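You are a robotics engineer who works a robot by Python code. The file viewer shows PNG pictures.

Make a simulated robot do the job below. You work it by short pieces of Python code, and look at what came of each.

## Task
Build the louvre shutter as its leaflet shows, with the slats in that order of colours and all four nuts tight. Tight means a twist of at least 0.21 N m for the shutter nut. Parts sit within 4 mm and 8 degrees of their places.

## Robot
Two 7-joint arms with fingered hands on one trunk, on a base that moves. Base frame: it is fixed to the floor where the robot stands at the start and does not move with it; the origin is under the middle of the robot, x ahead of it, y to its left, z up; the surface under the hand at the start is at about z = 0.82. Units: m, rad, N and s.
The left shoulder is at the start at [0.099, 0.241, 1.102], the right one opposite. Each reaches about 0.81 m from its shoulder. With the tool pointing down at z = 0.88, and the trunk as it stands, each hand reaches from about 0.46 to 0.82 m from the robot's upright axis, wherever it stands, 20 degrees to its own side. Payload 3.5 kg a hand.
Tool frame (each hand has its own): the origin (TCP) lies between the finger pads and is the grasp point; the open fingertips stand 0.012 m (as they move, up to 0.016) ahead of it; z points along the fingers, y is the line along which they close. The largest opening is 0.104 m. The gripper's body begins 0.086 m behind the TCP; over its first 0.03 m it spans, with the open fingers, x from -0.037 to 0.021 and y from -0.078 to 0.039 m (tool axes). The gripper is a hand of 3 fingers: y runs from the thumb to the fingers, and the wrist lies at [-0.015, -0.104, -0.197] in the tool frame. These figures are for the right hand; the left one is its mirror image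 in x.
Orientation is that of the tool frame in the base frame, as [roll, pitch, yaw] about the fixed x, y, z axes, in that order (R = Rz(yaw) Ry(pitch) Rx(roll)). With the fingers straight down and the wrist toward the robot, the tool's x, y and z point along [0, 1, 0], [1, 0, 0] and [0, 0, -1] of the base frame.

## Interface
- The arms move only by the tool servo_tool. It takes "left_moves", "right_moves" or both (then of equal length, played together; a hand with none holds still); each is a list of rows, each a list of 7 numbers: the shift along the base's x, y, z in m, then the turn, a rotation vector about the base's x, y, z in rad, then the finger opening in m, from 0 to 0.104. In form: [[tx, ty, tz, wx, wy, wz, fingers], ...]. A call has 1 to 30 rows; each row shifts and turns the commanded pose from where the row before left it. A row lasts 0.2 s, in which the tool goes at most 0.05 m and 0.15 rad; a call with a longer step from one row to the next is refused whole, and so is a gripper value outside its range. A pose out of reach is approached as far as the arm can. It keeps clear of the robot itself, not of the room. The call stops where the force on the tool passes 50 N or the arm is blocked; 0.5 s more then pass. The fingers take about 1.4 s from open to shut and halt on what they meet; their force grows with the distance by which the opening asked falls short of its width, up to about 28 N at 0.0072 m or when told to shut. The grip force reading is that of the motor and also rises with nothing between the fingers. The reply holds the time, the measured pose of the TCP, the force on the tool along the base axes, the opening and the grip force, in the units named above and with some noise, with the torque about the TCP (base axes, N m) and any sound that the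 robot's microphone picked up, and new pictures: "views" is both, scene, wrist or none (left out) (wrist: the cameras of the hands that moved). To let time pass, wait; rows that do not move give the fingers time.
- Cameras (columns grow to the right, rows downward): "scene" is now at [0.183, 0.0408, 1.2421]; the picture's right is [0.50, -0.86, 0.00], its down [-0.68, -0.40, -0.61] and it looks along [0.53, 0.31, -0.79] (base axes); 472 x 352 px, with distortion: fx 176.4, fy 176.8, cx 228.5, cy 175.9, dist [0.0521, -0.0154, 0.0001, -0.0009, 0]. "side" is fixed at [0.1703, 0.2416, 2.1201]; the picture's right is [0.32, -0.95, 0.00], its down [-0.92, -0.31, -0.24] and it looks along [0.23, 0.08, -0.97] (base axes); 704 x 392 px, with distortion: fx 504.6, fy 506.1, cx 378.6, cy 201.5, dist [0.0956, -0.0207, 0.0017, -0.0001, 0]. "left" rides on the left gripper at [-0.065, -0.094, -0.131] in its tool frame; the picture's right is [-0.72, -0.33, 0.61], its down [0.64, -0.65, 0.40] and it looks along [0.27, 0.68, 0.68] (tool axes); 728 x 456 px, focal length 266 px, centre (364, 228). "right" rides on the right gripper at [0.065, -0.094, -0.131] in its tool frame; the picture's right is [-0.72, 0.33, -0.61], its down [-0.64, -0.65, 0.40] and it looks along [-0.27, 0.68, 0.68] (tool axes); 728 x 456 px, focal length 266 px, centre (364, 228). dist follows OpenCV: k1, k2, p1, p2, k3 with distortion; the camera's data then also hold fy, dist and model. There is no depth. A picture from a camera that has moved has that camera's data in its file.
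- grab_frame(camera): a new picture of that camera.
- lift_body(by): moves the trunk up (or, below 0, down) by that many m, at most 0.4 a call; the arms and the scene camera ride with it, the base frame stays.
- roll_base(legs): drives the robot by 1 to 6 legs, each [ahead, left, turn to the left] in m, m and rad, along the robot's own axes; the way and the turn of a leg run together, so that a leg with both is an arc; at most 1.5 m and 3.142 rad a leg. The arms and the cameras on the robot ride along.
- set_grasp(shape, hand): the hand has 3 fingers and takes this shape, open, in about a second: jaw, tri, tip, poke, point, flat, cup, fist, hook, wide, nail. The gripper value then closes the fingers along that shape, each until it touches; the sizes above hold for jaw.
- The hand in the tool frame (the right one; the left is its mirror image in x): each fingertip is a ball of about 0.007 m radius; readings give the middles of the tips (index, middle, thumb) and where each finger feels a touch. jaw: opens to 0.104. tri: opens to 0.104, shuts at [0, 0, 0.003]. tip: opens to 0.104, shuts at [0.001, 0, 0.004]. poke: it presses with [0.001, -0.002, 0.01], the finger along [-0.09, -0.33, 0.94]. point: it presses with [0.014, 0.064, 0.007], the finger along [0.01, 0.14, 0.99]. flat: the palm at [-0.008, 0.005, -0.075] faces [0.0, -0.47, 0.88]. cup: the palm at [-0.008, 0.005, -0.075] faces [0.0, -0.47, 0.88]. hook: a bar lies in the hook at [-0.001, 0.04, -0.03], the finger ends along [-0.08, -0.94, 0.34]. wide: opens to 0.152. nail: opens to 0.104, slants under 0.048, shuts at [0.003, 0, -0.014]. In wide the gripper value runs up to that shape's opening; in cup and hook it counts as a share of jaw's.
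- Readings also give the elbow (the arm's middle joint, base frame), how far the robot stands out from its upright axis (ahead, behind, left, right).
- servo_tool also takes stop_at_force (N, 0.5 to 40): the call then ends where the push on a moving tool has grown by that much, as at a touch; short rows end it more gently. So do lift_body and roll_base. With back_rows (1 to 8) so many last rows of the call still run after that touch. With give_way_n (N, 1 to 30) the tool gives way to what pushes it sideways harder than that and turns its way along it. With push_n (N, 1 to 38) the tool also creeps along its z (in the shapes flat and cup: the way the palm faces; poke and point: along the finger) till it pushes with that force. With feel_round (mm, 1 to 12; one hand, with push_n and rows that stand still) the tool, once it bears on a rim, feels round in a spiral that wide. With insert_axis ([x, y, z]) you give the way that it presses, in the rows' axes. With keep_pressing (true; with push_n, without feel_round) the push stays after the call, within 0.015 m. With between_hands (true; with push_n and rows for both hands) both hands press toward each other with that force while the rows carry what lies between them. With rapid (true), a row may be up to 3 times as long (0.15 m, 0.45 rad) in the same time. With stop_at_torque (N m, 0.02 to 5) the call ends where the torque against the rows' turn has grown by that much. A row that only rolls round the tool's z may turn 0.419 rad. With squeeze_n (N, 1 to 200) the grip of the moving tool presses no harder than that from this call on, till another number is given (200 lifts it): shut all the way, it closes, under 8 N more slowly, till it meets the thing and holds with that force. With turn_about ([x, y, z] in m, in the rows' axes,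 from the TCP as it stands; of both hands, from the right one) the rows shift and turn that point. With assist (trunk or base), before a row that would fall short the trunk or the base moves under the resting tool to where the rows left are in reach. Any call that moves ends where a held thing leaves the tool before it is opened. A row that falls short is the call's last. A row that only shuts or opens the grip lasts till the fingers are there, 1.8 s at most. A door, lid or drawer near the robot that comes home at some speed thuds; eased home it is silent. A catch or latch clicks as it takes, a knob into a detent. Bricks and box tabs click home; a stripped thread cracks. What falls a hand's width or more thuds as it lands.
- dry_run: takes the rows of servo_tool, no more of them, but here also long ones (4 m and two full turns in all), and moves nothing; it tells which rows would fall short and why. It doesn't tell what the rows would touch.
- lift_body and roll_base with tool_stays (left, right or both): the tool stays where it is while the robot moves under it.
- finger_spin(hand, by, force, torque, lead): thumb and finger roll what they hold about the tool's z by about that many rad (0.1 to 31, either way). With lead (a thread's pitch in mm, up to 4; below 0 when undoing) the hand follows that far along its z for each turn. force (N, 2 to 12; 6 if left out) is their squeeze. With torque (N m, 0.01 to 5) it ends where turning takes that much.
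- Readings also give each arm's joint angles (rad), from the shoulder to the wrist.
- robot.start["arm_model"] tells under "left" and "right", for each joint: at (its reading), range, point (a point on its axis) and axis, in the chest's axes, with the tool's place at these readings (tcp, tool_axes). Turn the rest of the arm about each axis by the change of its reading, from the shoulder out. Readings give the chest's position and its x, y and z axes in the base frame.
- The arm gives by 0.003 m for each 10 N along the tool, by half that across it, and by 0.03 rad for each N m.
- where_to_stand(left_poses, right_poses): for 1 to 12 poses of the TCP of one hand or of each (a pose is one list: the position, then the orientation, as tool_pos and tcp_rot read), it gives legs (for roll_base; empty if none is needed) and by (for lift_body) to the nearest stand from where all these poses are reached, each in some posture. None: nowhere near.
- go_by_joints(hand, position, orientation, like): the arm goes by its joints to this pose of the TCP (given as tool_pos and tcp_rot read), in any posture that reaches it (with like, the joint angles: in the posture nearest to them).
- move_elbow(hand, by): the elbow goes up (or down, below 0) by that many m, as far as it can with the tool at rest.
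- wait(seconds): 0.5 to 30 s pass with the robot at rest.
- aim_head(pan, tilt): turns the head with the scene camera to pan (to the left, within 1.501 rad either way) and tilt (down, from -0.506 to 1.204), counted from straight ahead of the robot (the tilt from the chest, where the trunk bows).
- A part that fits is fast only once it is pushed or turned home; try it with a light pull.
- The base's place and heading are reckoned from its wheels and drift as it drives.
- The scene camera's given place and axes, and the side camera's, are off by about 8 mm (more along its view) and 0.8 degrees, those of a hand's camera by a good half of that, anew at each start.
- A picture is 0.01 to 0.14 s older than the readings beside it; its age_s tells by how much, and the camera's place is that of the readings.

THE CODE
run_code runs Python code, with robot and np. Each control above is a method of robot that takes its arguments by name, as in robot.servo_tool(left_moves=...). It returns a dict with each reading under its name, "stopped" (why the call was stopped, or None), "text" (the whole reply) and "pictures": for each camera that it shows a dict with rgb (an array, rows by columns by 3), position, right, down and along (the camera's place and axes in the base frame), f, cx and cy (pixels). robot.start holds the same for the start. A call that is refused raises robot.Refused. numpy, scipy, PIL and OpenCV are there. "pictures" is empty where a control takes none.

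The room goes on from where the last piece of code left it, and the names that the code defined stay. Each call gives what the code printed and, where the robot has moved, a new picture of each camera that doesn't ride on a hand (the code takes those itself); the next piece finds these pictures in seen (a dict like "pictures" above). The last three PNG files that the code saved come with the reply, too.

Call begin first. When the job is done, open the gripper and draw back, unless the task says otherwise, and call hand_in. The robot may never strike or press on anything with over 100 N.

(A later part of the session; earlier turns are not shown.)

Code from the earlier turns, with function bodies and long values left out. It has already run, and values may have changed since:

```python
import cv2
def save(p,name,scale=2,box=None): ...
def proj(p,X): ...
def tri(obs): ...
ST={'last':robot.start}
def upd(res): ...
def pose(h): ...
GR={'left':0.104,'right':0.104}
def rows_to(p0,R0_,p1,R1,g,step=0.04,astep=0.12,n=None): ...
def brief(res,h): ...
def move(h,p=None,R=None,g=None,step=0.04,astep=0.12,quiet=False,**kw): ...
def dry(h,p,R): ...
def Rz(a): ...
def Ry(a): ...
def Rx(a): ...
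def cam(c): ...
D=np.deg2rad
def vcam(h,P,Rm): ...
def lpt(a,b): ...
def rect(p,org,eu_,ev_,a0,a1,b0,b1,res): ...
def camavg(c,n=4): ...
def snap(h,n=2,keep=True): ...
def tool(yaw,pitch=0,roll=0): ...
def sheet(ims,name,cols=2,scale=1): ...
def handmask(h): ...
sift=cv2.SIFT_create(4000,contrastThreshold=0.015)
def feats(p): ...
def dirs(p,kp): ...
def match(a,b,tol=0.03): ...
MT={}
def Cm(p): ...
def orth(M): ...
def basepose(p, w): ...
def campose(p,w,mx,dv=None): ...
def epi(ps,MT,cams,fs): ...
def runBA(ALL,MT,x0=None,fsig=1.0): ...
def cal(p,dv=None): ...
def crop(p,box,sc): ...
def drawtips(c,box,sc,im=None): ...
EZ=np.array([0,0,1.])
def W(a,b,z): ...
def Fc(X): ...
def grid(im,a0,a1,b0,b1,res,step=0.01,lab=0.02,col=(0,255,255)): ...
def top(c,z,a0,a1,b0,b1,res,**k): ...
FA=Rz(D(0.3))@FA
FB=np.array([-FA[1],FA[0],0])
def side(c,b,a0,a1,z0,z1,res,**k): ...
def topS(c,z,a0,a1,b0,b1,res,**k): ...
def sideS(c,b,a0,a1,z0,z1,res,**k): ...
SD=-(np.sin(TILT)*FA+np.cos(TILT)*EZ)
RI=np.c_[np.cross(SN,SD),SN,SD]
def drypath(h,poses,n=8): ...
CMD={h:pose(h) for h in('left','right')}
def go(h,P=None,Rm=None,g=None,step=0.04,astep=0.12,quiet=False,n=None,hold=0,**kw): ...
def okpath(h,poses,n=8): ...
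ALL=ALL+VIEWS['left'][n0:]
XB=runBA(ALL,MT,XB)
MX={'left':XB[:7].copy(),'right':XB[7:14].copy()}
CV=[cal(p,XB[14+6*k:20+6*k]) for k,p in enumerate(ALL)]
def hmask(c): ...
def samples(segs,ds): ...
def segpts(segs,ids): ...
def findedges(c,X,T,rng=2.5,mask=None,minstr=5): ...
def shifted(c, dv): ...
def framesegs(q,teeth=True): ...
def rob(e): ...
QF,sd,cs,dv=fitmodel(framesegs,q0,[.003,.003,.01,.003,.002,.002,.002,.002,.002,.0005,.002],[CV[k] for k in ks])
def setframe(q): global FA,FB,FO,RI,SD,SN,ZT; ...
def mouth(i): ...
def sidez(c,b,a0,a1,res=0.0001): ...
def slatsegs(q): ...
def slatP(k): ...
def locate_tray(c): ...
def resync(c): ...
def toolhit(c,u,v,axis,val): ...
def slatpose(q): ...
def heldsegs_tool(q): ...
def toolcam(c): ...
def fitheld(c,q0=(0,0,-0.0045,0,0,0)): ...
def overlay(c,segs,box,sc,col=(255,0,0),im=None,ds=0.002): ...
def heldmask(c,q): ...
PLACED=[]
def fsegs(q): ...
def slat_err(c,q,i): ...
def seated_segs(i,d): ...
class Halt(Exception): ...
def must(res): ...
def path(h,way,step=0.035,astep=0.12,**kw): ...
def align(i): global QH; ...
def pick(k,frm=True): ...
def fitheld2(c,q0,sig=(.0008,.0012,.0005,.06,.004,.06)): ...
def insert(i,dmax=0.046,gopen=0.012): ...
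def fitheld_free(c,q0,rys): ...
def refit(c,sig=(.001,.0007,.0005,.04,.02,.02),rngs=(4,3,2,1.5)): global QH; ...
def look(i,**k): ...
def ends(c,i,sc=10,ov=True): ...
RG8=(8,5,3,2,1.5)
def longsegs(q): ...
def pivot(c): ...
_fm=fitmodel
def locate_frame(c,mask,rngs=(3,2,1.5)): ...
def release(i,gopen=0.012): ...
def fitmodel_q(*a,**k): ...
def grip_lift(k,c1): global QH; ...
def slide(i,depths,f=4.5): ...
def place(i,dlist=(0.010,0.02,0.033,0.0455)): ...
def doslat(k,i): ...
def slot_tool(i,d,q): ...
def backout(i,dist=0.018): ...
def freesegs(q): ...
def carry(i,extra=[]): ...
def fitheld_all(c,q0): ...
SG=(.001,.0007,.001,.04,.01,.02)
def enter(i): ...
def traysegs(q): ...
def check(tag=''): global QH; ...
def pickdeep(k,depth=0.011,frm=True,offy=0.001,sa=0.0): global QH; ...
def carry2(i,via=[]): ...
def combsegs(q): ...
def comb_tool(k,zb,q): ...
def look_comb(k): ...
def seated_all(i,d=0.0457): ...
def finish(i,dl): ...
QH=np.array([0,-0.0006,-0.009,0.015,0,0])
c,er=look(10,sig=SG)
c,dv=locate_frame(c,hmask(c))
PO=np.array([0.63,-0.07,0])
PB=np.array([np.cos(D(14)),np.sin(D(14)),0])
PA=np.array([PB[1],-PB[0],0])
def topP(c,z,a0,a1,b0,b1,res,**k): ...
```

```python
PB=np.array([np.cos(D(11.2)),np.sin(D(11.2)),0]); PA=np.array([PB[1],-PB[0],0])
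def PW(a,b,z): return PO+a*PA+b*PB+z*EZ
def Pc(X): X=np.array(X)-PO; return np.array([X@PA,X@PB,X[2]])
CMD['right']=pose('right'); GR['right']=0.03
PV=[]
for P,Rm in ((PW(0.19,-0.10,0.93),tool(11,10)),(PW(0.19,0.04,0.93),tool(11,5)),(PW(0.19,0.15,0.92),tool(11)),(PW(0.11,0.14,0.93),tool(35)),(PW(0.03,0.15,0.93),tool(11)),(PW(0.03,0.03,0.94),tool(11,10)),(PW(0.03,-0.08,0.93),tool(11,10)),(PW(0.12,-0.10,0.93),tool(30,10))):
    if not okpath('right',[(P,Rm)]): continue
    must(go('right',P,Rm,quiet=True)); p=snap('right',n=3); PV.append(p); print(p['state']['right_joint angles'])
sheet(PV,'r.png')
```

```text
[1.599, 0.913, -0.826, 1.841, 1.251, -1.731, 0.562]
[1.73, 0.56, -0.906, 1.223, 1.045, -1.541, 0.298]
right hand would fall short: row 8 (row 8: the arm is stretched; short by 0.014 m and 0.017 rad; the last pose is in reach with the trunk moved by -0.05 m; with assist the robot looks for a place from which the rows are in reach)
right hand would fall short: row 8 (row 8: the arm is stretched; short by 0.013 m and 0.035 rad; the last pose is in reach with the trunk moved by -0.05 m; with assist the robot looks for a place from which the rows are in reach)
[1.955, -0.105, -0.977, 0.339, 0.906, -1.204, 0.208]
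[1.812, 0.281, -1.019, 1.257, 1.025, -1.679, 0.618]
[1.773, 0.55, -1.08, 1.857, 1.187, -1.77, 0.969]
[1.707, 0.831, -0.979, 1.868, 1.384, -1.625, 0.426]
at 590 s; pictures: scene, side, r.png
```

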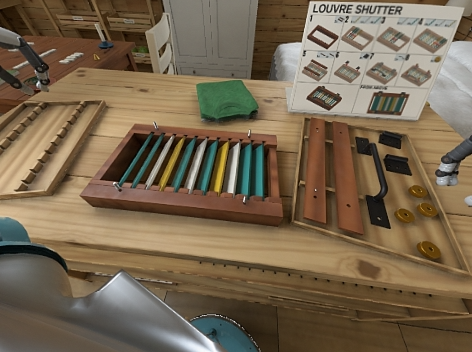

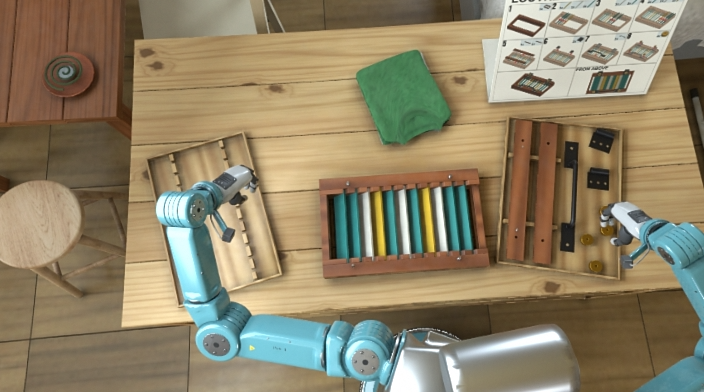

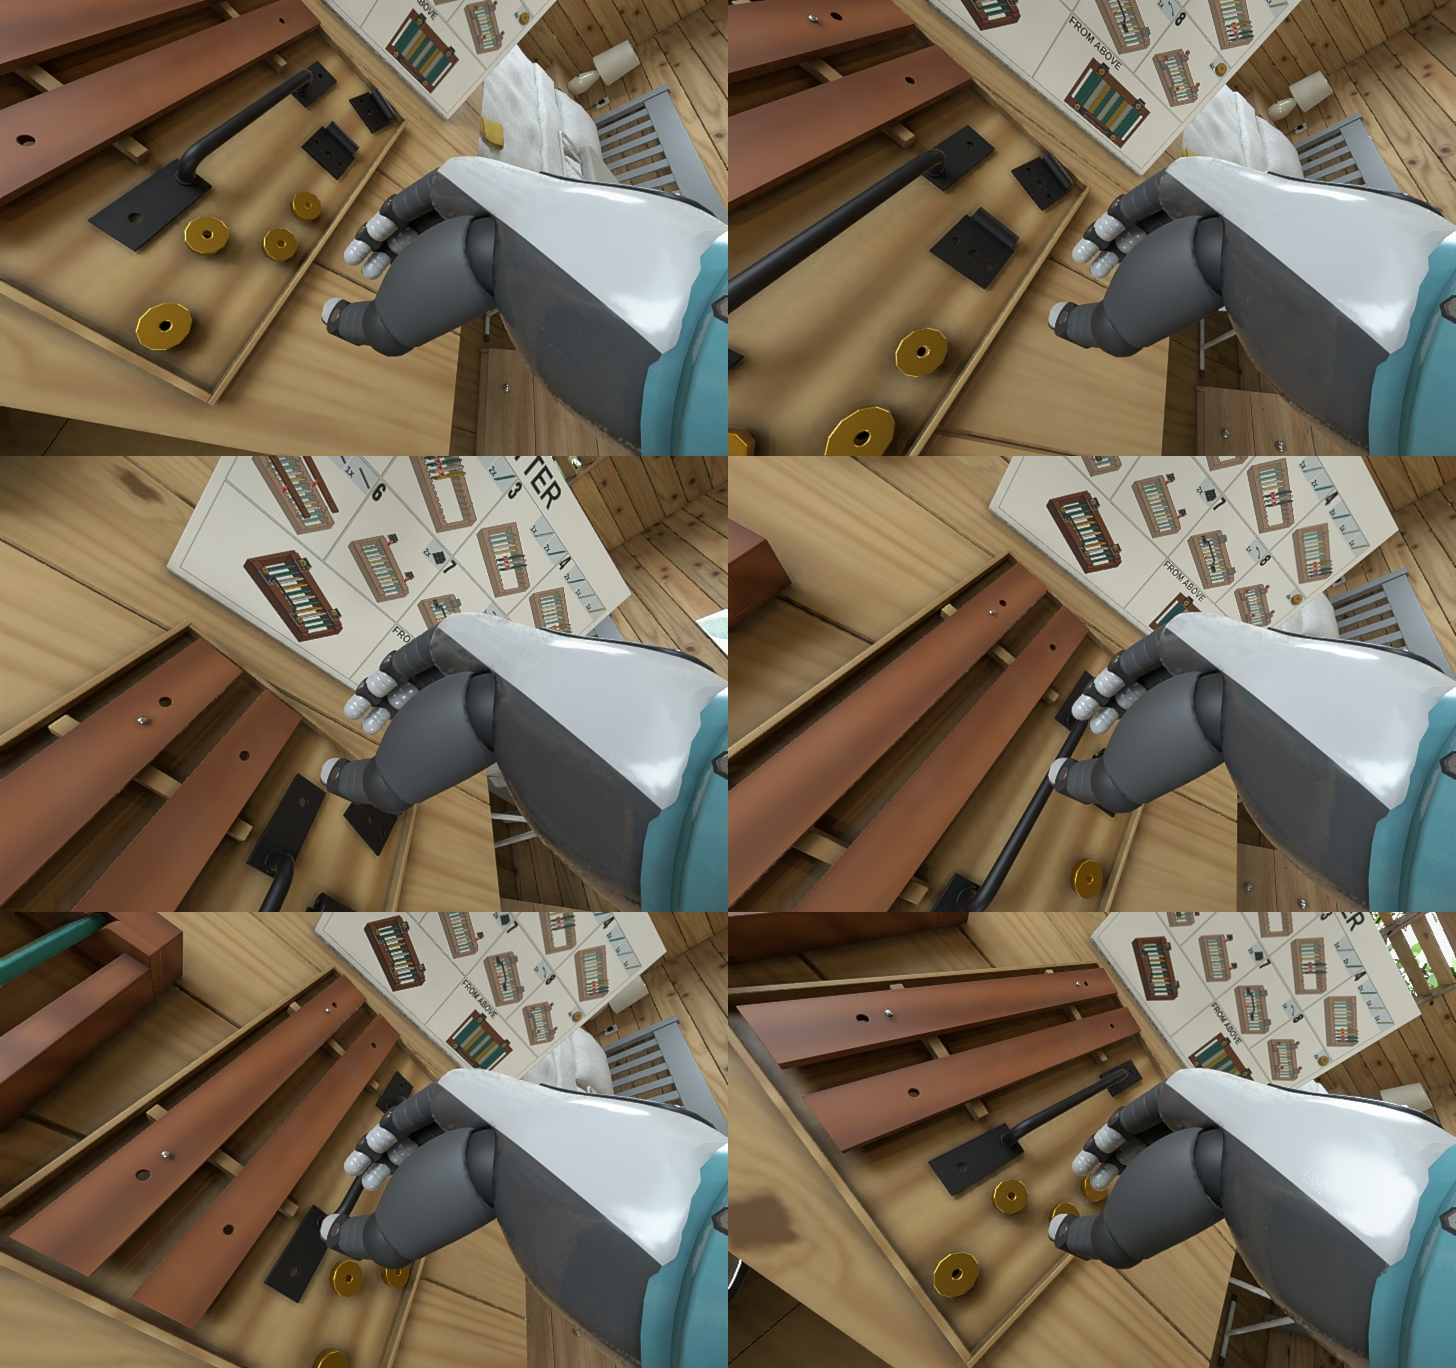

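```python
def feats(p):
    if 'kp' not in p:
        g=cv2.cvtColor(p['rgb'],cv2.COLOR_RGB2GRAY)
        k,d=sift.detectAndCompute(g,hmask(p)&handmask(p['hand']))
        p['kp']=np.array([x.pt for x in k])-0.25; d=d/(d.sum(1,keepdims=True)+1e-9); p['de']=np.sqrt(d).astype(np.float32)
    return p['kp'],p['de']
nold=len(ALL); ALL=ALL+PV
for j in range(nold,len(ALL)):
    for i in range(j):
        if ALL[i]['hand']=='left' and i not in (1,2,20,21,22): continue
        m=match(ALL[i],ALL[j],0.015)
        if len(m)>=8: MT[i,j]=m
XB=runBA(ALL,MT,XB)
print(MX)
MX['right']=XB[7:14].copy()
PC=[cal(p,XB[14+6*k:20+6*k]) for k,p in enumerate(ALL)]
PCs=PC[nold:]
def circ(C,A,B,r,n=10):
    th=np.linspace(0,2*np.pi,n+1); r2=r*2/(1+np.cos(np.pi/n)); pts=[C+r2*(np.cos(t)*A+np.sin(t)*B) for t in th]
    return [(pts[j],pts[j+1]) for j in range(n)]
def stripsegs_local(L,Wd,hs,hr,ho=0,he=0):
    ex,ey=np.array([1.,0,0]),np.array([0,1.,0]); S=[]
    for e in(-1,1):
        S.append((-(L-.003)*ex+e*Wd*ey,(L-.003)*ex+e*Wd*ey))
        for j in range(2): S.append((e*L*ex-(Wd-.002)*ey,e*L*ex+(Wd-.002)*ey))
        S+=circ((e*hs+he)*ex+ho*ey,ex,ey,hr)
    return S
def xf(S,o,Rm): return [(o+Rm@a,o+Rm@b) for a,b in S]
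def stripw(q): return xf(stripsegs_local(*q[4:]),np.array([q[0],q[1],q[3]]),Rz(q[2]))
QST=[]
for a in(-0.073,-0.005):
    P=PW(a,0.003,0)
    q,sd,cs,dv=_fm(stripw,[P[0],P[1],D(11.2),0.849,0.184,0.0205,0.129,0.0036,0,0],[.003,.003,.01,.003,.003,.002,.002,.001,.002,.002],PCs+[PC[k] for k in(11,12,13,14)],ds=0.006,rngs=(5,3,2,1.5),vsig=(0.0003,0.0005))
    print(q*1000,np.degrees(q[2]),'\n',sd*1000); QST.append(q)
sheet([overlay(c,stripw(QST[0])+stripw(QST[1]),(0,0,450,456),1.8,ds=0.004) for c in (PCs[2],PCs[4])],'a.png')
```

```text
med 0.1398898813788557 cost 3799.988241002524
[-0.0046  0.0022 -0.0001 -0.0047  0.0065  0.0002  1.1784] [-0.0035  0.007   0.003  -0.0004  0.0005 -0.0034  0.6864]
[0.0004 0.0004 0.0007 0.0006 0.0004 0.0006 0.2414 0.0005 0.0005 0.0008 0.0006 0.0005 0.0007 0.206 ]
view z rms [0.5924 0.7909 0.6699 0.6214 0.8333 0.5982]
{'left': array([-0.0044,  0.0023,  0.0003, -0.0043,  0.0064,  0.0001,  1.2478]), 'right': array([-0.0036,  0.0067,  0.0034, -0.0005,  0.0007, -0.0031,  0.9956])}
n [24, 45, 74, 119, 184, 181, 98, 138, 184, 110] med [0.03, 0.09, 0.2, 0.17, 0.11, 0.14, 0.08, 0.07, 0.1, 0.11]
[620.3994   3.2553 193.9094 846.0392 186.7625  21.0579 129.9415   3.6172   0.1186   0.1621] 11.110187869202948 
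 [0.1876 0.1808 0.3543 0.3223 0.2239 0.0375 0.1504 0.052  0.0777 0.1212]
n [145, 92, 74, 125, 184, 184, 114, 170, 139, 81] med [0.1, 0.13, 0.08, 0.06, 0.09, 0.08, 0.1, 0.08, 0.18, 0.13]
[633.2449 -61.3936 194.5568 845.7934 186.9431  21.0551 130.0809   3.6107   0.026    0.2191] 11.14728583364199 
 [0.1868 0.1233 0.3231 0.3076 0.2091 0.0345 0.1431 0.0458 0.0689 0.1155]
at 590 s; pictures: a.png
```

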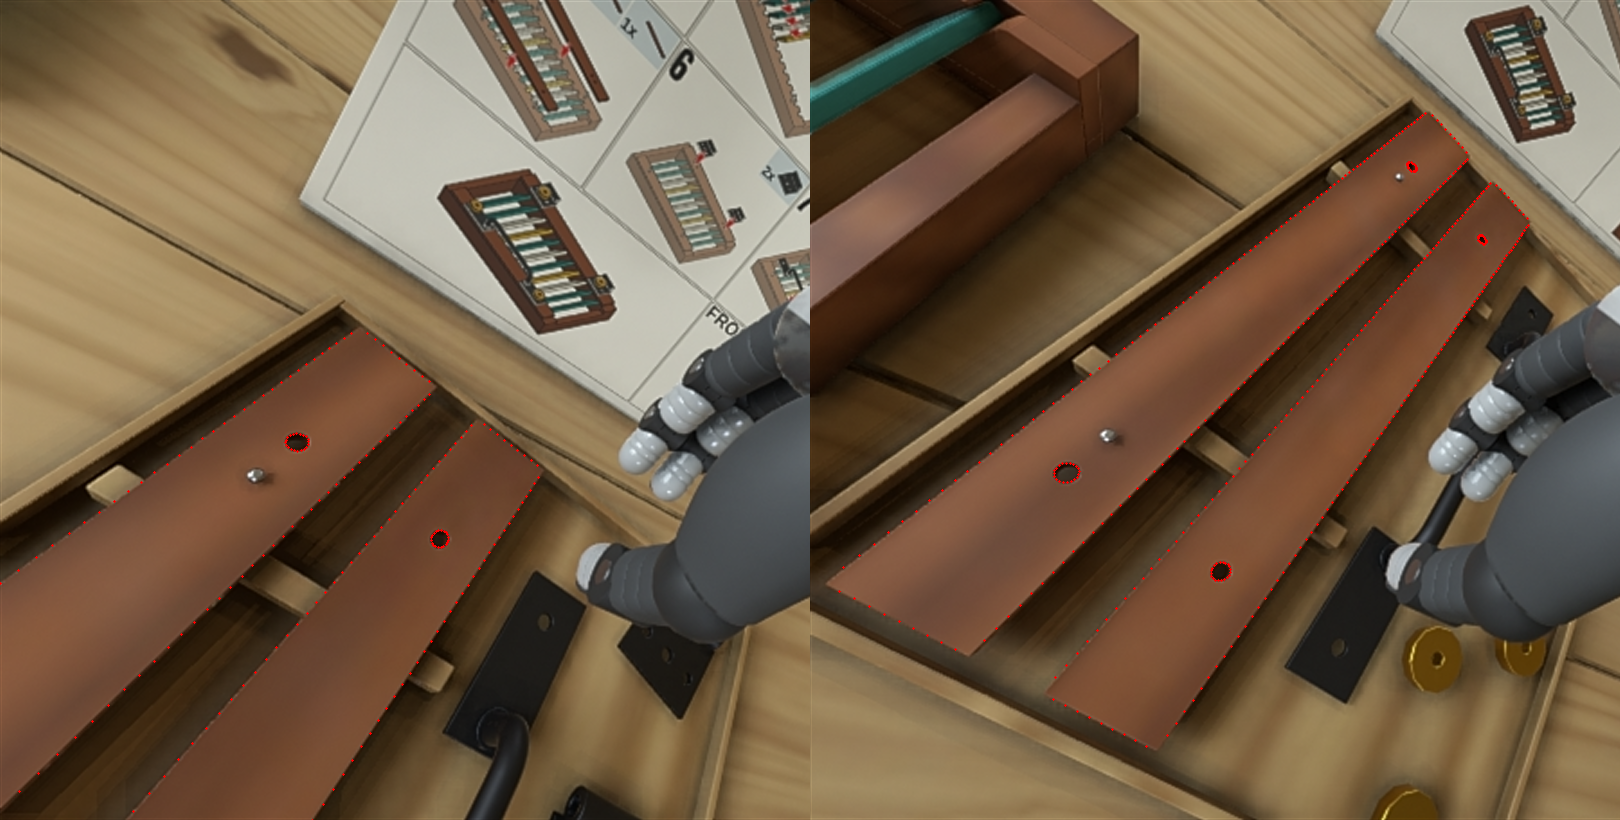

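```python
def gam(im,g=0.6): return np.clip(255*(im/255.)**g,0,255).astype(np.uint8)
q=QST[1]; Bq=Rz(q[2])[:,0]; Aq=-Rz(q[2])[:,1]; o=np.array([q[0],q[1],0])
ims=[grid(gam(rect(c,o+0.021*Aq,Bq,EZ,-0.2,0.0,0.815,0.86,0.00015)),-0.2,0,0.815,0.86,0.00015,step=0.005,lab=0.01) for c in (PCs[0],PCs[5])]
sheet(ims,'a.png',1)
def studview(c,a,b,res=0.0001):
    X=W(a,b,0); d=X-c['position']; d[2]=0; dist=np.linalg.norm(d); d/=dist; r_=np.array([d[1],-d[0],0])
    im=grid(gam(rect(c,X,r_,EZ,-0.012,0.012,0.86,0.902,res),0.8),-0.012,0.012,0.86,0.902,res,step=0.003,lab=0.006)
    cv2.putText(im,'%d'%np.degrees(np.arctan2(c['position'][2]-0.89,dist)),(190,400),0,0.6,(255,255,0),1)
    return im
ims=[]
for (a,b),kk in (((-0.13,-0.104),(3,15,20,21,18,23)),((0.13,-0.104),(1,2,14,20,21,22)),((-0.13,0.104),(0,3,4,9,19,15)),((0.13,0.104),(0,1,13,14,19,22))):
    ims+=[studview(CV[k],a,b) for k in kk]
sheet(ims,'b.png',6)
```

```text
at 590 s; pictures: a.png, b.png
```

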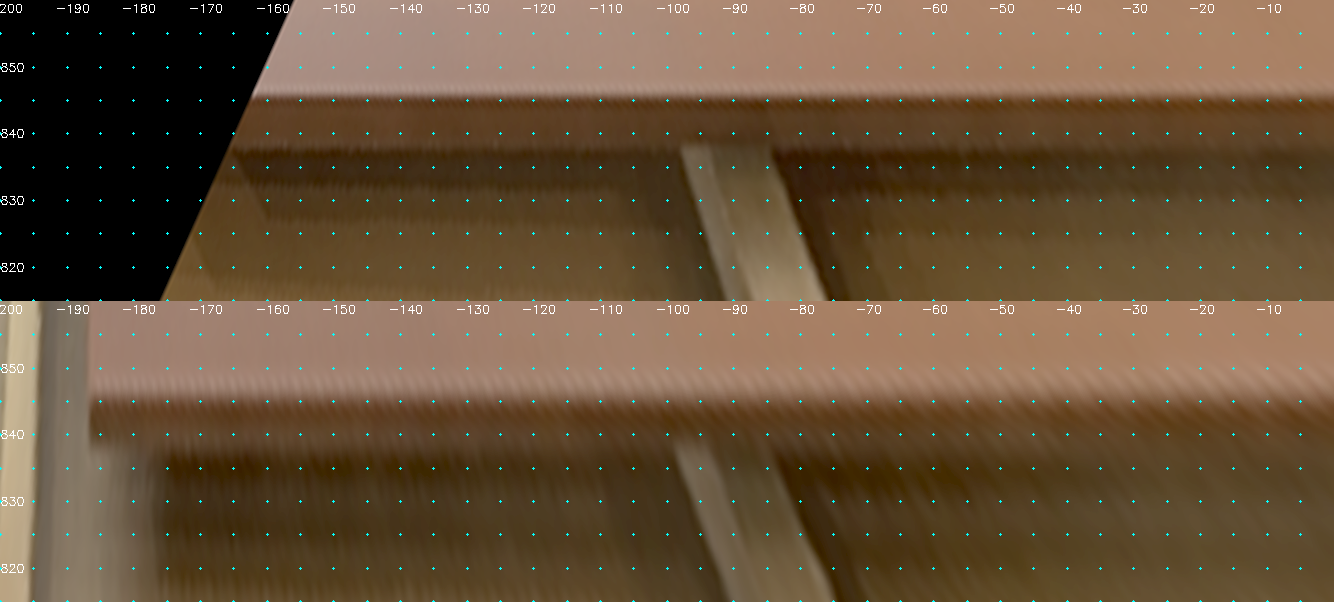

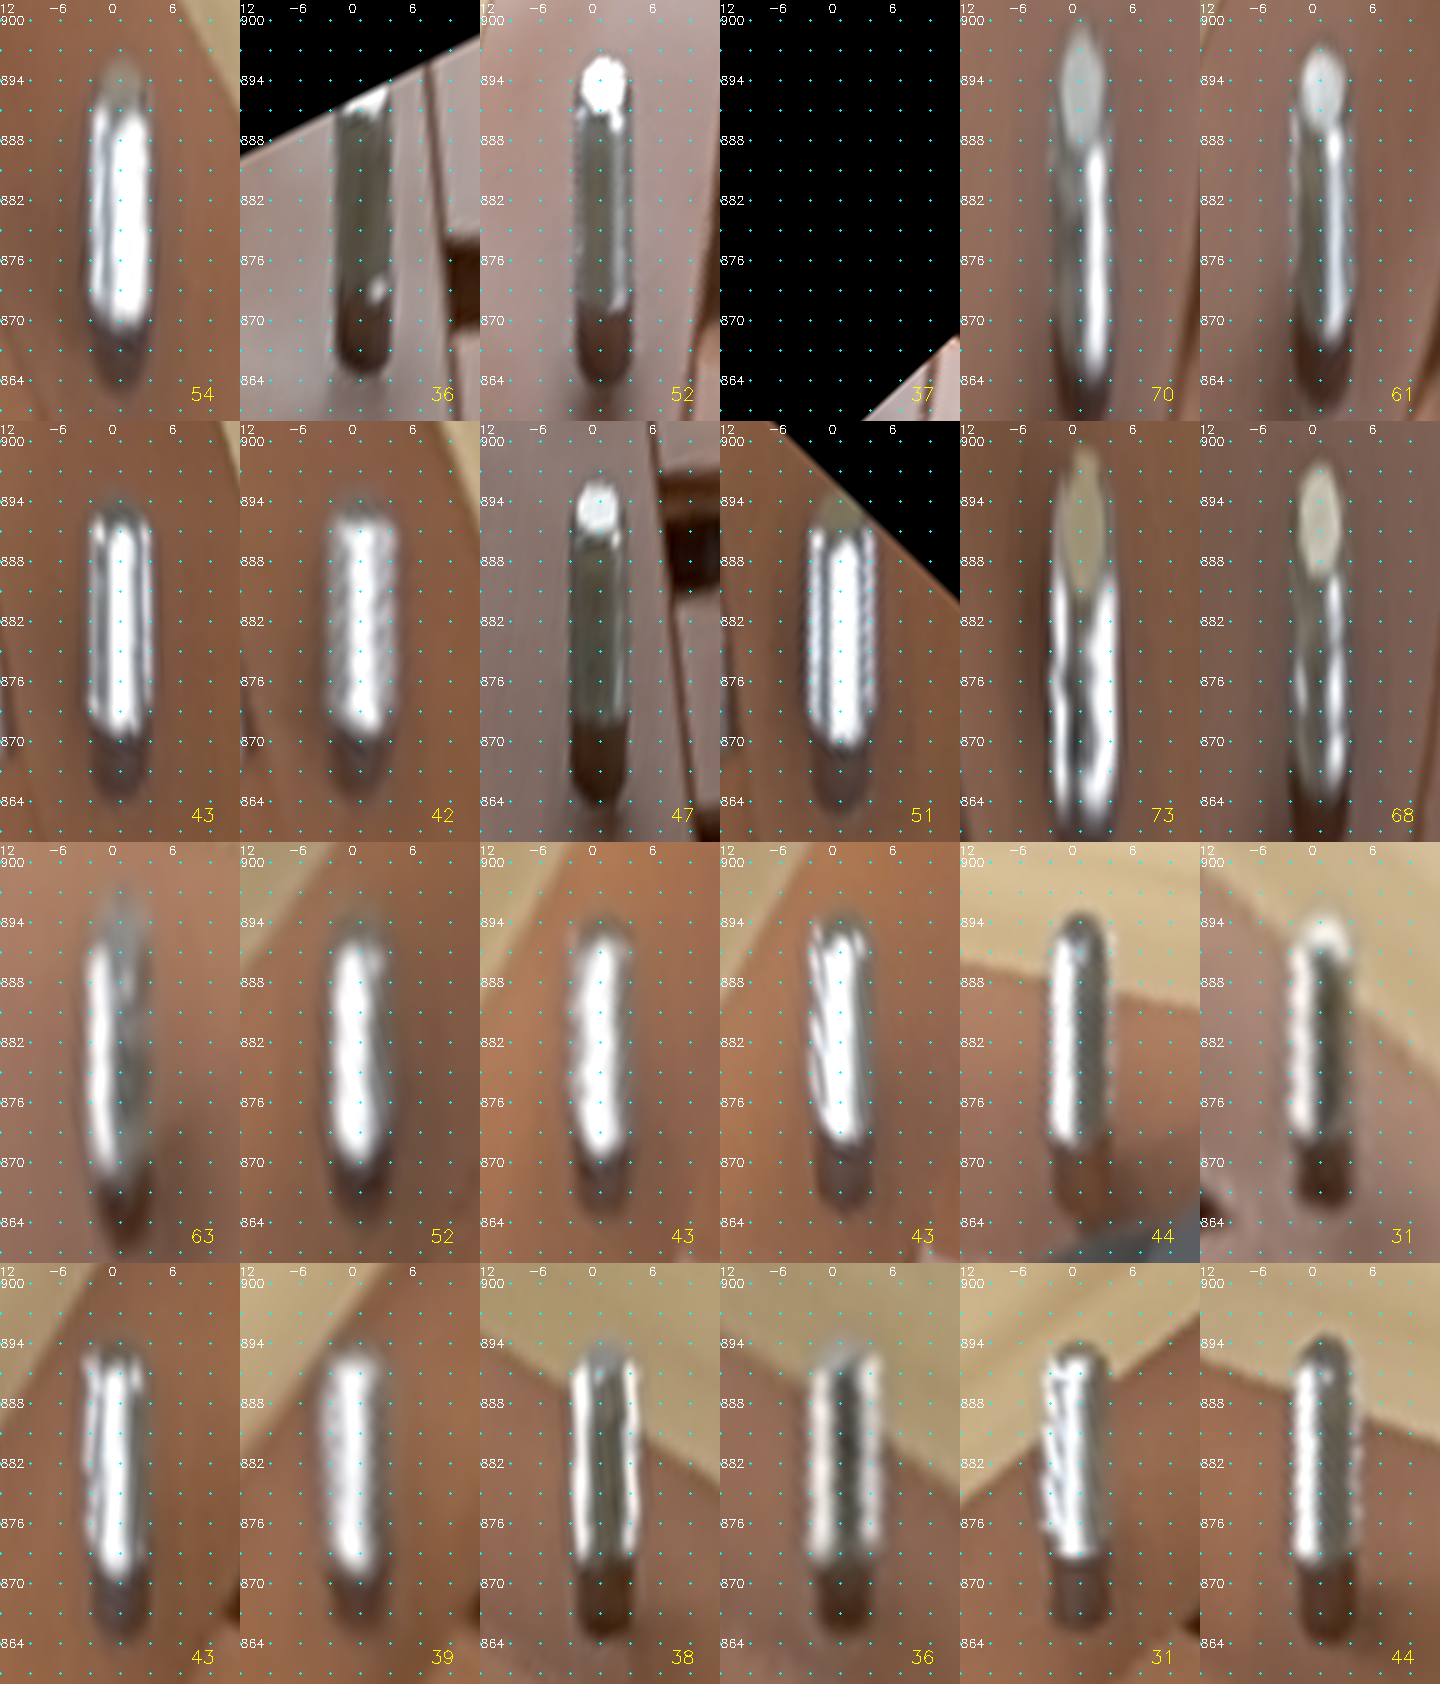

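```python
YF=np.degrees(QF[2]); YS=np.degrees(QST[0][2])
def stripP(j,z=None): q=QST[j]; return np.array([q[0],q[1],q[3] if z is None else z])
tests={'strip0':[(stripP(0,0.9),tool(YS+90)),(stripP(0,0.846),tool(YS+90))],
'strip1':[(stripP(1,0.9),tool(YS+90)),(stripP(1,0.846),tool(YS+90))],
'far':[(stripP(0,0.93),tool(YS+90)),(W(0,0.104,0.93),tool(YF)),(W(0,0.104,0.875),tool(YF))],
'near':[(stripP(1,0.93),tool(YS+90)),(W(0,-0.104,0.93),tool(YF)),(W(0,-0.104,0.875),tool(YF))],
'hingeR':[(W(0.13,0.104,0.93),tool(YF)),(W(0.13,0.104,0.88),tool(YF))],
'hingeL':[(W(-0.13,0.104,0.93),tool(YF)),(W(-0.13,0.104,0.88),tool(YF))],
'hingeL90':[(W(-0.13,0.104,0.93),tool(YF+90)),(W(-0.13,0.104,0.88),tool(YF+90))],
'nutNL':[(W(-0.13,-0.104,0.93),tool(YF+70)),(W(-0.13,-0.104,0.89),tool(YF+70))],
'nutNR':[(W(0.13,-0.104,0.93),tool(YF+40)),(W(0.13,-0.104,0.89),tool(YF+40))],
'hinge far pick':[(PW(0.13,0.15,0.88),tool(0)),(PW(0.13,0.15,0.835),tool(0))],
'hinge far pick90':[(PW(0.13,0.15,0.88),tool(90)),(PW(0.13,0.15,0.835),tool(90))],
}
for n_,w_ in tests.items(): print(n_,okpath('right',w_,9))
```

```text
strip0 True
strip1 True
right hand would fall short: row 17, 18, 19, 20, 21, 22, 23, 24, 25, 26, 27 (row 17: joint 2 at its end (1 is at the shoulder); short by 0.025 m and 0.105 rad; no clear posture reaches the last pose from here; it does with the base 0.071 m ahead and 0.071 to the left; it does with the tool turned by [0.489, 0.209, 0.0] rad about the base axes; with assist the robot looks for a place from which the rows are in reach)
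far False
right hand would fall short: row 19, 20, 21, 22, 23, 24, 25, 26, 27 (row 19: joint 2 at its end (1 is at the shoulder); short by 0.008 m and 0.0 rad; the last pose is in reach with the trunk moved by 0.1 m; with assist the robot looks for a place from which the rows are in reach)
near False
hingeR True
right hand would fall short: row 7, 8, 9, 10, 11, 12, 13, 14, 15, 16, 17, 18 (row 7: joint 2 at its end (1 is at the shoulder); short by 0.049 m and 0.017 rad; no clear posture reaches the last pose from here; it does with the base 0.0 m ahead and 0.2 to the left; with assist the robot looks for a place from which the rows are in reach)
hingeL False
right hand would fall short: row 7, 8, 9, 10, 11, 12, 13, 14, 15, 16, 17, 18 (row 7: joint 2 at its end (1 is at the shoulder); short by 0.04 m and 0.105 rad; no clear posture reaches the last pose from here; it does with the base 0.212 m ahead and 0.212 to the left; with assist the robot looks for a place from which the rows are in reach)
hingeL90 False
right hand would fall short: row 9, 10, 11, 12, 13, 14, 15, 16, 17, 18 (row 9: joint 2 at its end (1 is at the shoulder); short by 0.062 m and 0.122 rad; no clear posture reaches the last pose from here; it does with the base 0.0 m ahead and 0.1 to the left; it does with the tool turned by [0.349, 0.384, 0.0] rad about the base axes; with assist the robot looks for a place from which the rows are in reach)
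nutNL False
nutNR True
hinge far pick True
right hand would fall short: row 7, 8, 9 (row 7: the arm is stretched; short by 0.028 m and 0.105 rad; no clear posture reaches the last pose from here; it does with the base 0.2 m ahead and 0.0 to the left; with assist the robot looks for a place from which the rows are in reach)
hinge far pick90 False
at 590 s; pictures: scene, side
```

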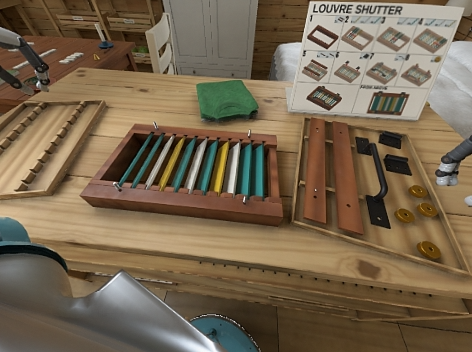

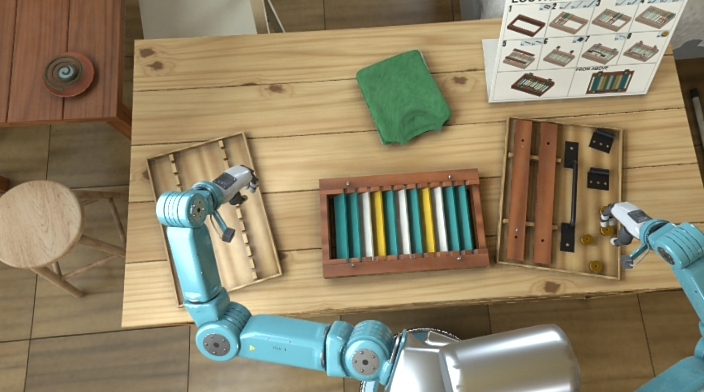

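```python
AM=robot.start['arm_model']
def fk(h,q):
    m=AM[h]; Rm=np.eye(3); t=np.zeros(3); pts=[];axs=[]
    for j in range(7):
        a=np.array(m['axis'][j]); p=np.array(m['point'][j]); pts.append(Rm@p+t); axs.append(Rm@a)
        th=q[j]-m['at'][j]; a=a/np.linalg.norm(a); K=np.array([[0,-a[2],a[1]],[a[2],0,-a[0]],[-a[1],a[0],0]])
        Rj=np.eye(3)+np.sin(th)*K+(1-np.cos(th))*K@K
        t=t+Rm@(p-Rj@p); Rm=Rm@Rj
    return Rm@np.array(m['tcp'])+t,Rm@np.array(m['tool_axes']).T,np.array(pts),np.array(axs)
def ik(h,P,Rm,q0,marg=0.08,it=60):
    rg=np.array(AM[h]['range']); lo=rg[:,0]+marg;hi=rg[:,1]-marg; lo[3]=0.35; q=np.clip(np.array(q0,float),lo,hi)
    for _ in range(it):
        p,R_,pts,ax=fk(h,q); E=Rm@R_.T; e=np.r_[P-p,0.15*np.array([E[2,1]-E[1,2],E[0,2]-E[2,0],E[1,0]-E[0,1]])]
        if np.linalg.norm(e)<5e-4: break
        J=np.r_[np.cross(ax,p-pts).T,0.3*ax.T]
        for rep in range(2):
            dq=J.T@np.linalg.solve(J@J.T+4e-4*np.eye(6),e); bad=((q<=lo)&(dq<0))|((q>=hi)&(dq>0))
            if not bad.any(): break
            J[:,bad]=0
        q=np.clip(q+dq*min(1,0.4/np.abs(dq).max()),lo,hi)
    return np.linalg.norm(e),q
s=ST['last']; ch=np.array(s['chest position']); CA=np.array(s['chest axes']).T
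p,R_,pts,_=fk('right',s['right_joint angles']); print(ch+CA@p,s['right_tool_pos'],ch+CA@pts[3],s['right_elbow'])
def chest(dz): # dz relative to start height
    return np.array([0.0817-0.42*dz,0,1.1058+1.05*dz]),Ry(0.223-1.25*dz)
POS={'s0':(stripP(0,0.85),tool(YS+90)),'s1':(stripP(1,0.85),tool(YS+90)),'far':(W(0,0.104,0.91),tool(YF)),'near':(W(0,-0.104,0.91),tool(YF)),
'hR':(W(0.13,0.104,0.91),tool(YF)),'hL':(W(-0.13,0.104,0.91),tool(YF)),'hL90':(W(-0.13,0.104,0.91),tool(YF+90)),'nNL':(W(-0.13,-0.104,0.91),tool(YF+70)),'nNR':(W(0.13,-0.104,0.91),tool(YF+40)),
'hp':(PW(0.13,0.15,0.85),tool(0)),'hp90':(PW(0.13,0.15,0.85),tool(90)),'handle':(PW(0.06,0,0.87),tool(YS+90)),'nut':(PW(0.125,-0.17,0.85),tool(40))}
def evalstand(da,db,head,dz,POS=POS,h='right'):
    o=da*FA+db*FB; c_,Rc=chest(dz); Rb=Rz(D(head)); out={}
    for n_,(P,Rm) in POS.items():
        Pl=Rc.T@(Rb.T@(P-o)-c_); Rl_=Rc.T@Rb.T@Rm
        e,q=ik(h,Pl,Rl_,[1.8,0.4,-1.1,1.5,1.3,-1.5,0.3]); out[n_]=e
    return out
for da in(0,-0.08,-0.16):
    for head in(22,35,48):
        o=evalstand(da,0,head,-0.04); print(da,head,{k:round(v*1000) for k,v in o.items() if v>0.001})
```

```text
[ 0.5527 -0.2052  0.9331] [0.5541, -0.2071, 0.9321] [ 0.345  -0.4462  1.0157] [0.3453, -0.4486, 1.0175]
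0 22 {'hL': 58, 'hL90': 33, 'nNR': 10, 'hp90': 36, 'nut': 3}
0 35 {'nNR': 57, 'hp90': 16, 'nut': 4}
0 48 {'near': 8, 'nNR': 99, 'hp90': 11, 'nut': 83}
-0.08 22 {'nNR': 28, 'hp90': 72}
-0.08 35 {'near': 19, 'nNR': 69, 'hp90': 57}
-0.08 48 {'near': 64, 'nNR': 96, 'hp90': 56, 'nut': 108}
-0.16 22 {'near': 19, 'nNR': 24, 'hp90': 113}
-0.16 35 {'near': 65, 'nNR': 54, 'hp90': 102}
-0.16 48 {'near': 111, 'nNL': 41, 'nNR': 61, 'hp90': 105, 'nut': 67}
at 590 s; pictures: none, as the robot has not moved
```

```python
def topPg(c,z,a0,a1,b0,b1,res,g=0.5): return grid(gam(rect(c,PO+z*EZ,PA,PB,a0,a1,b0,b1,res),g),a0,a1,b0,b1,res,step=0.005,lab=0.02)
sheet([topPg(c,0.830,0.03,0.175,0.02,0.21,0.00018) for c in (PCs[0],PCs[1])],'a.png',2)
sheet([topPg(c,0.830,0.03,0.19,-0.2,-0.0,0.0002,0.7) for c in (PCs[0],PCs[5])],'b.png',2)
sheet([gam(crop(PCs[1],(170,110,370,300),4),0.5),gam(crop(PCs[0],(70,140,330,360),3.2),0.6)],'c.png',2)
```

```text
at 590 s; pictures: a.png, b.png, c.png
```

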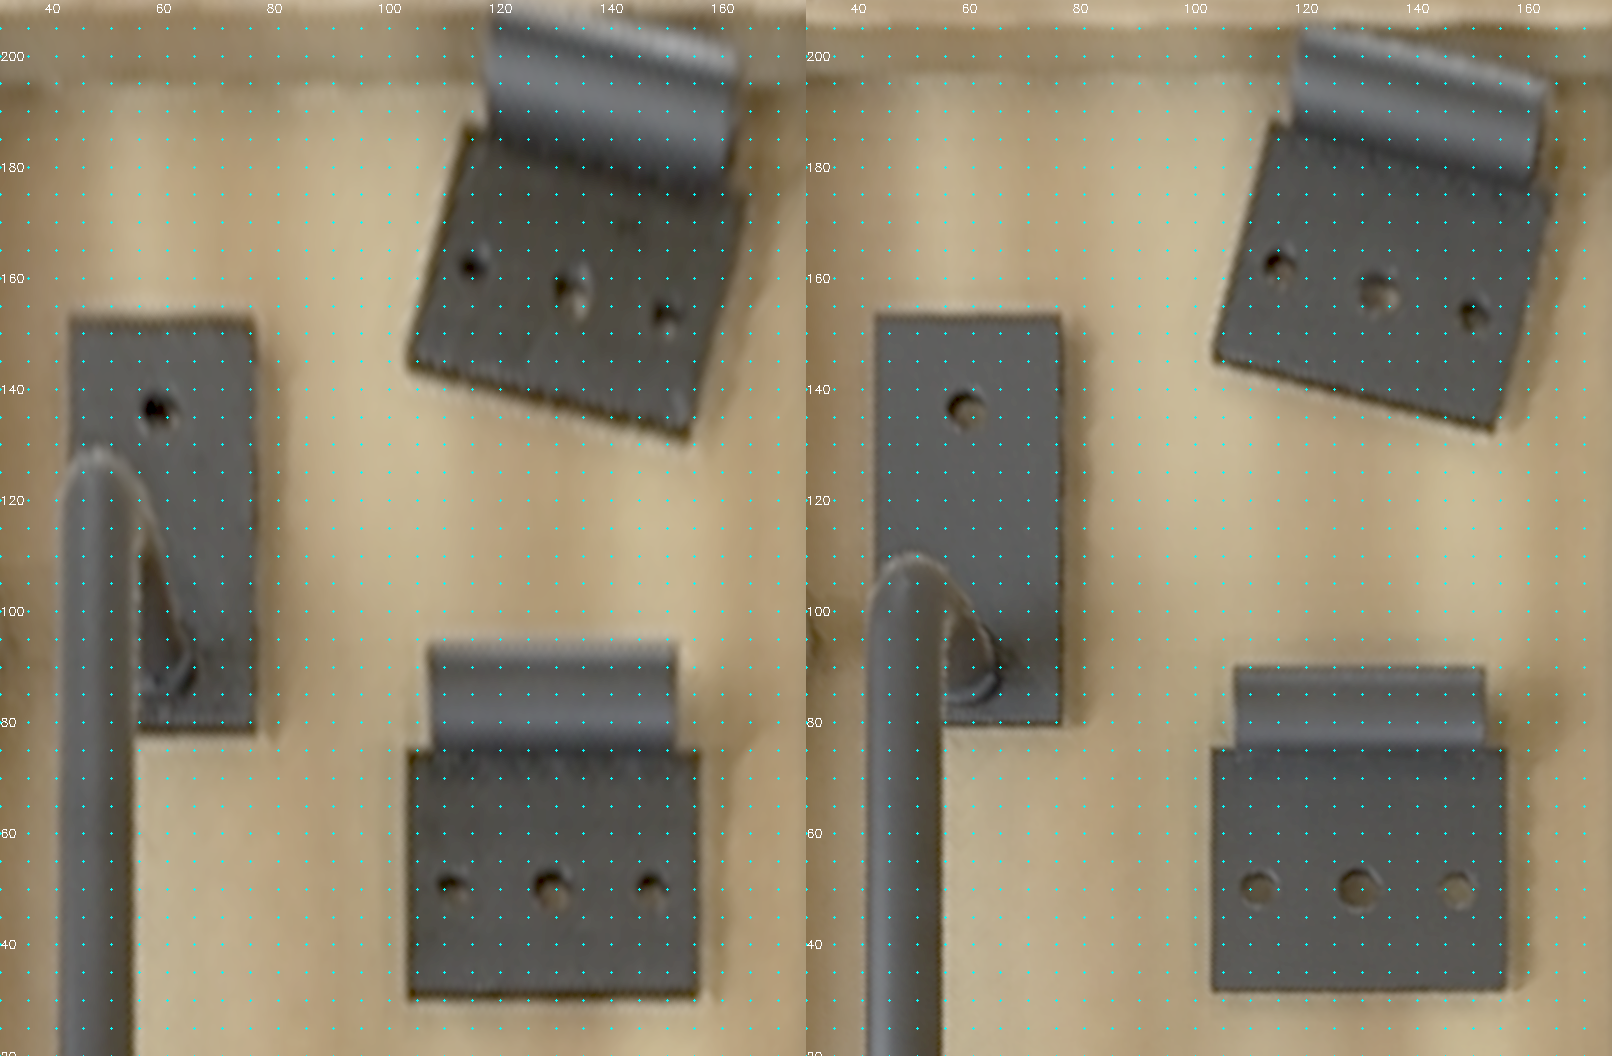

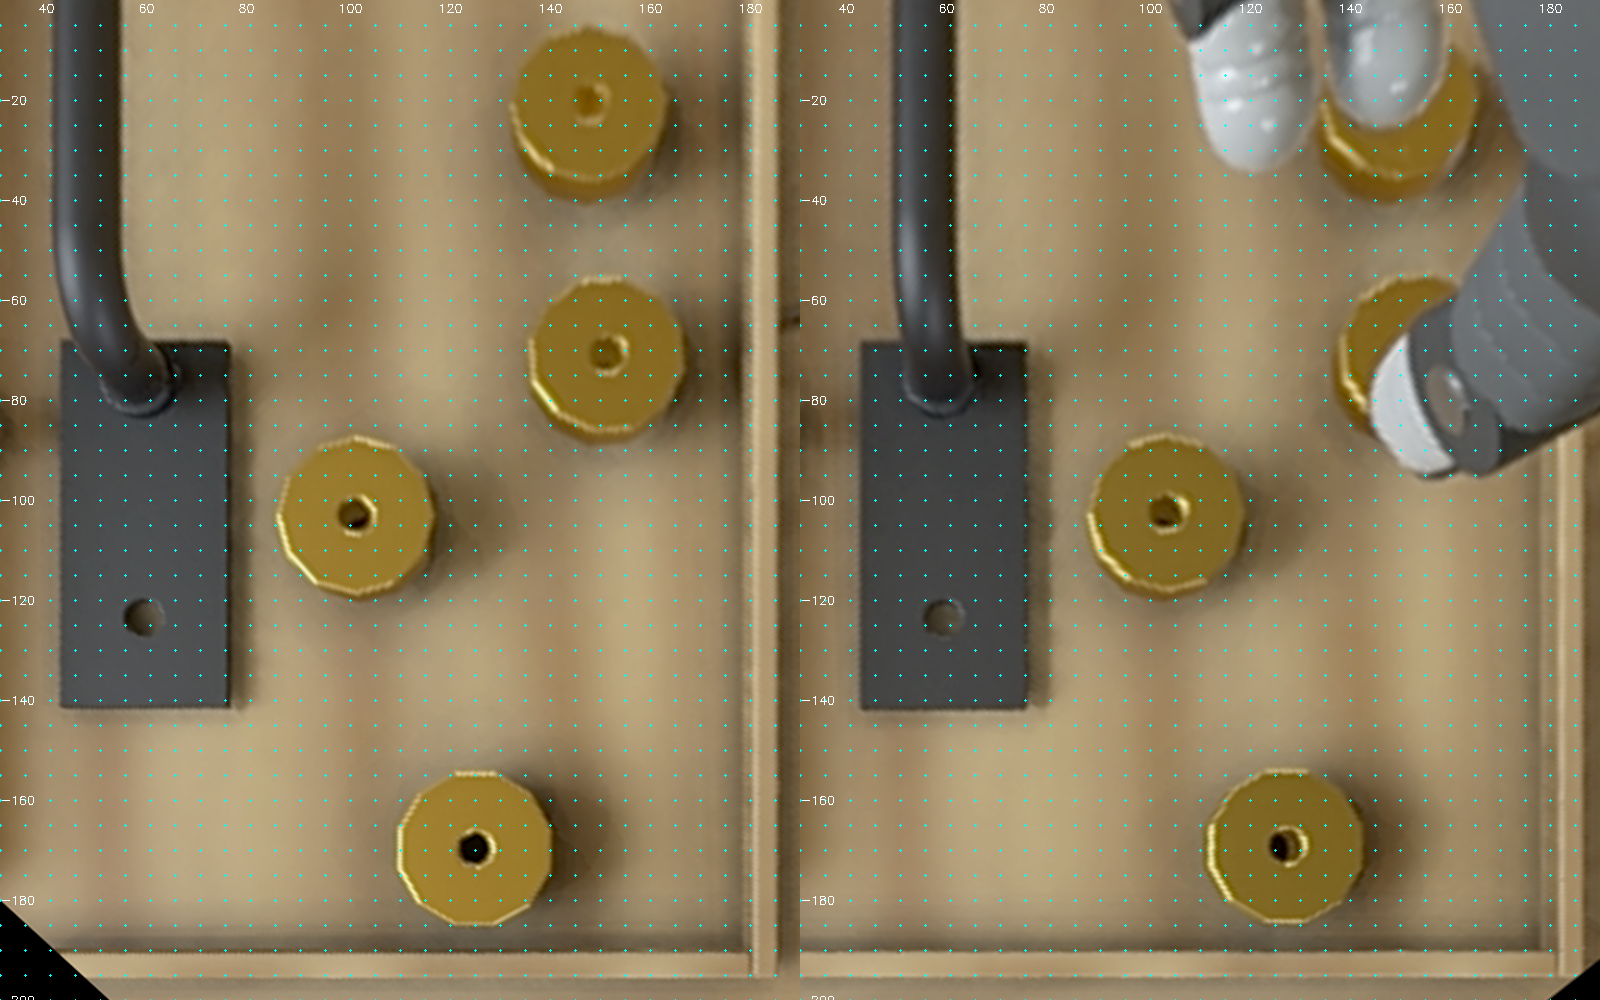

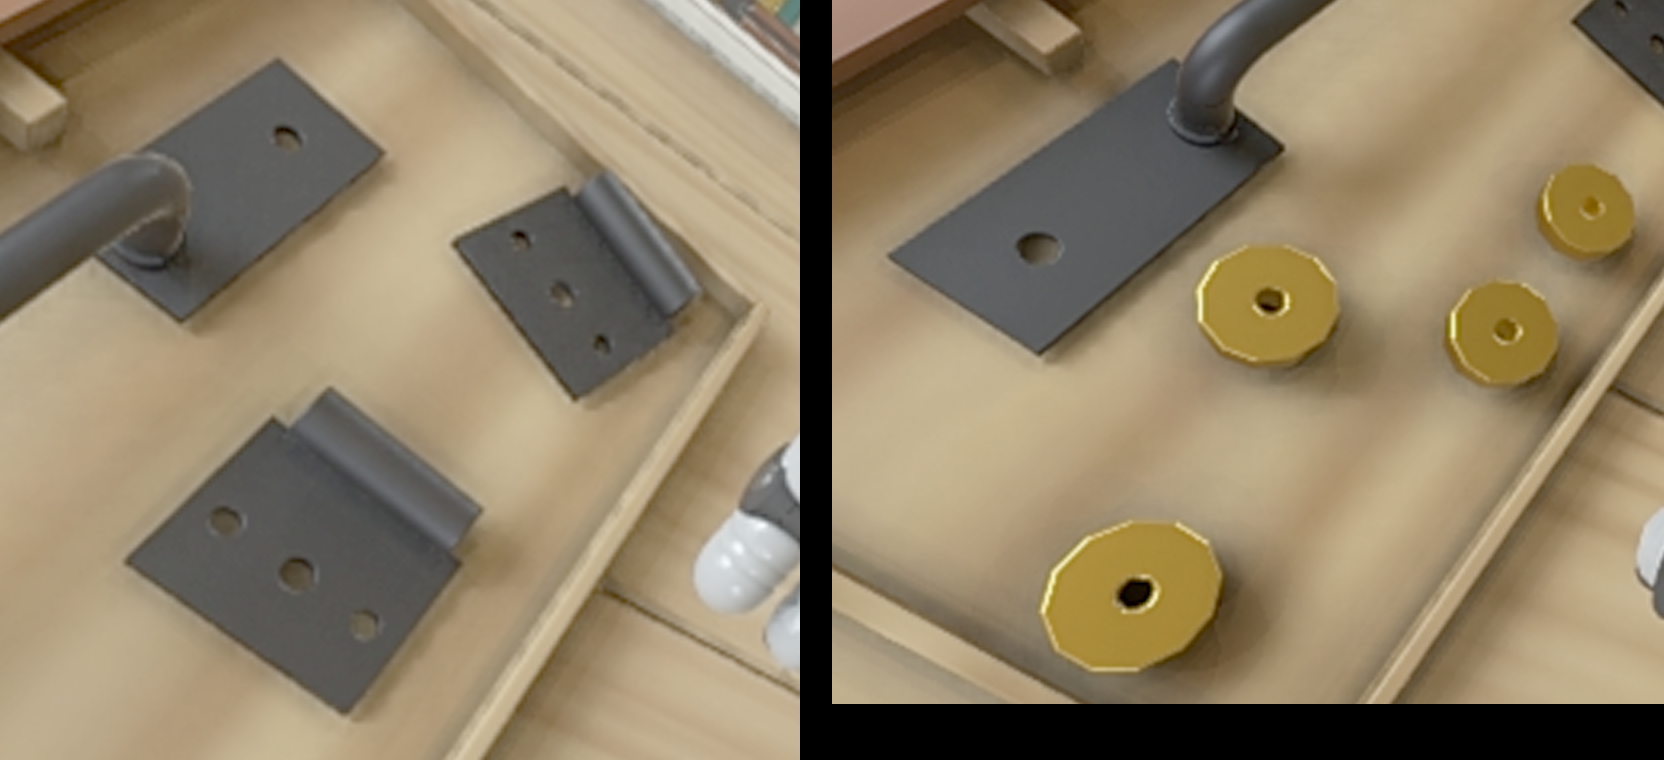

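```python
go('right',[0.56,-0.2,1.0],tool(25))
res=upd(robot.roll_base(legs=[[0,0,0.398],[0,0.08,0]],stop_at_force=10)); print(res['text'])
CMD={h:pose(h) for h in('left','right')}
```

```text
right t 591.4 pos [ 0.56   -0.1999  1.0022] err mm [0.  0.1 2.2] mrad [ 1. -0.  3.] F [0.5, -0.6, 0.5] w 0.0289 gf 0.1 | stop: None 
t: 596.9
left_tool_pos: [0.0586, 0.7857, 0.9819]
left_tcp_rot: [-3.136, 0.005, 1.796]
left_force: [-0.8, 0.7, -0.4]
left_moment: [-0.01, -0.01, -0.01]
left_gripper_width: 0.0101
left_finger_force: 0.0
left_shape: jaw
left_fingertips: [[-0.007, 0.0125, 0.0037], [0.0111, 0.0123, 0.0039], [-0.0005, -0.0127, 0.0027]]
left_joint angles: [2.321, 1.869, -1.339, 1.532, 1.726, -1.663, -0.459]
left_elbow: [-0.1777, 0.5938, 1.015]
right_tool_pos: [0.5613, 0.1078, 1.0011]
right_tcp_rot: [-3.14, 0.001, 2.409]
right_force: [1.0, 0.3, -0.1]
right_moment: [0.01, 0.02, -0.01]
right_gripper_width: 0.0289
right_finger_force: 0.0
right_shape: jaw
right_fingertips: [[0.006, 0.0218, 0.0037], [-0.0112, 0.0224, 0.0032], [-0.0002, -0.0229, 0.003]]
right_joint angles: [1.798, 0.833, -0.894, 1.904, 1.365, -1.635, 0.539]
right_elbow: [0.4622, -0.204, 1.0371]
trunk travel left (down, up): [-0.135, 0.619]
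robot x, y, heading: [-0.0316, 0.0748, 0.4]
stands out: [0.622, 0.24, 0.703, 0.524]
chest position: [0.0683, 0.1155, 1.0415]
chest axes: [[0.8799, 0.3718, -0.2959], [-0.3894, 0.9211, -0.0007], [0.2723, 0.1158, 0.9552]]
head pan, tilt: [0.525, 0.911]
at 597 s; pictures: scene, side
```

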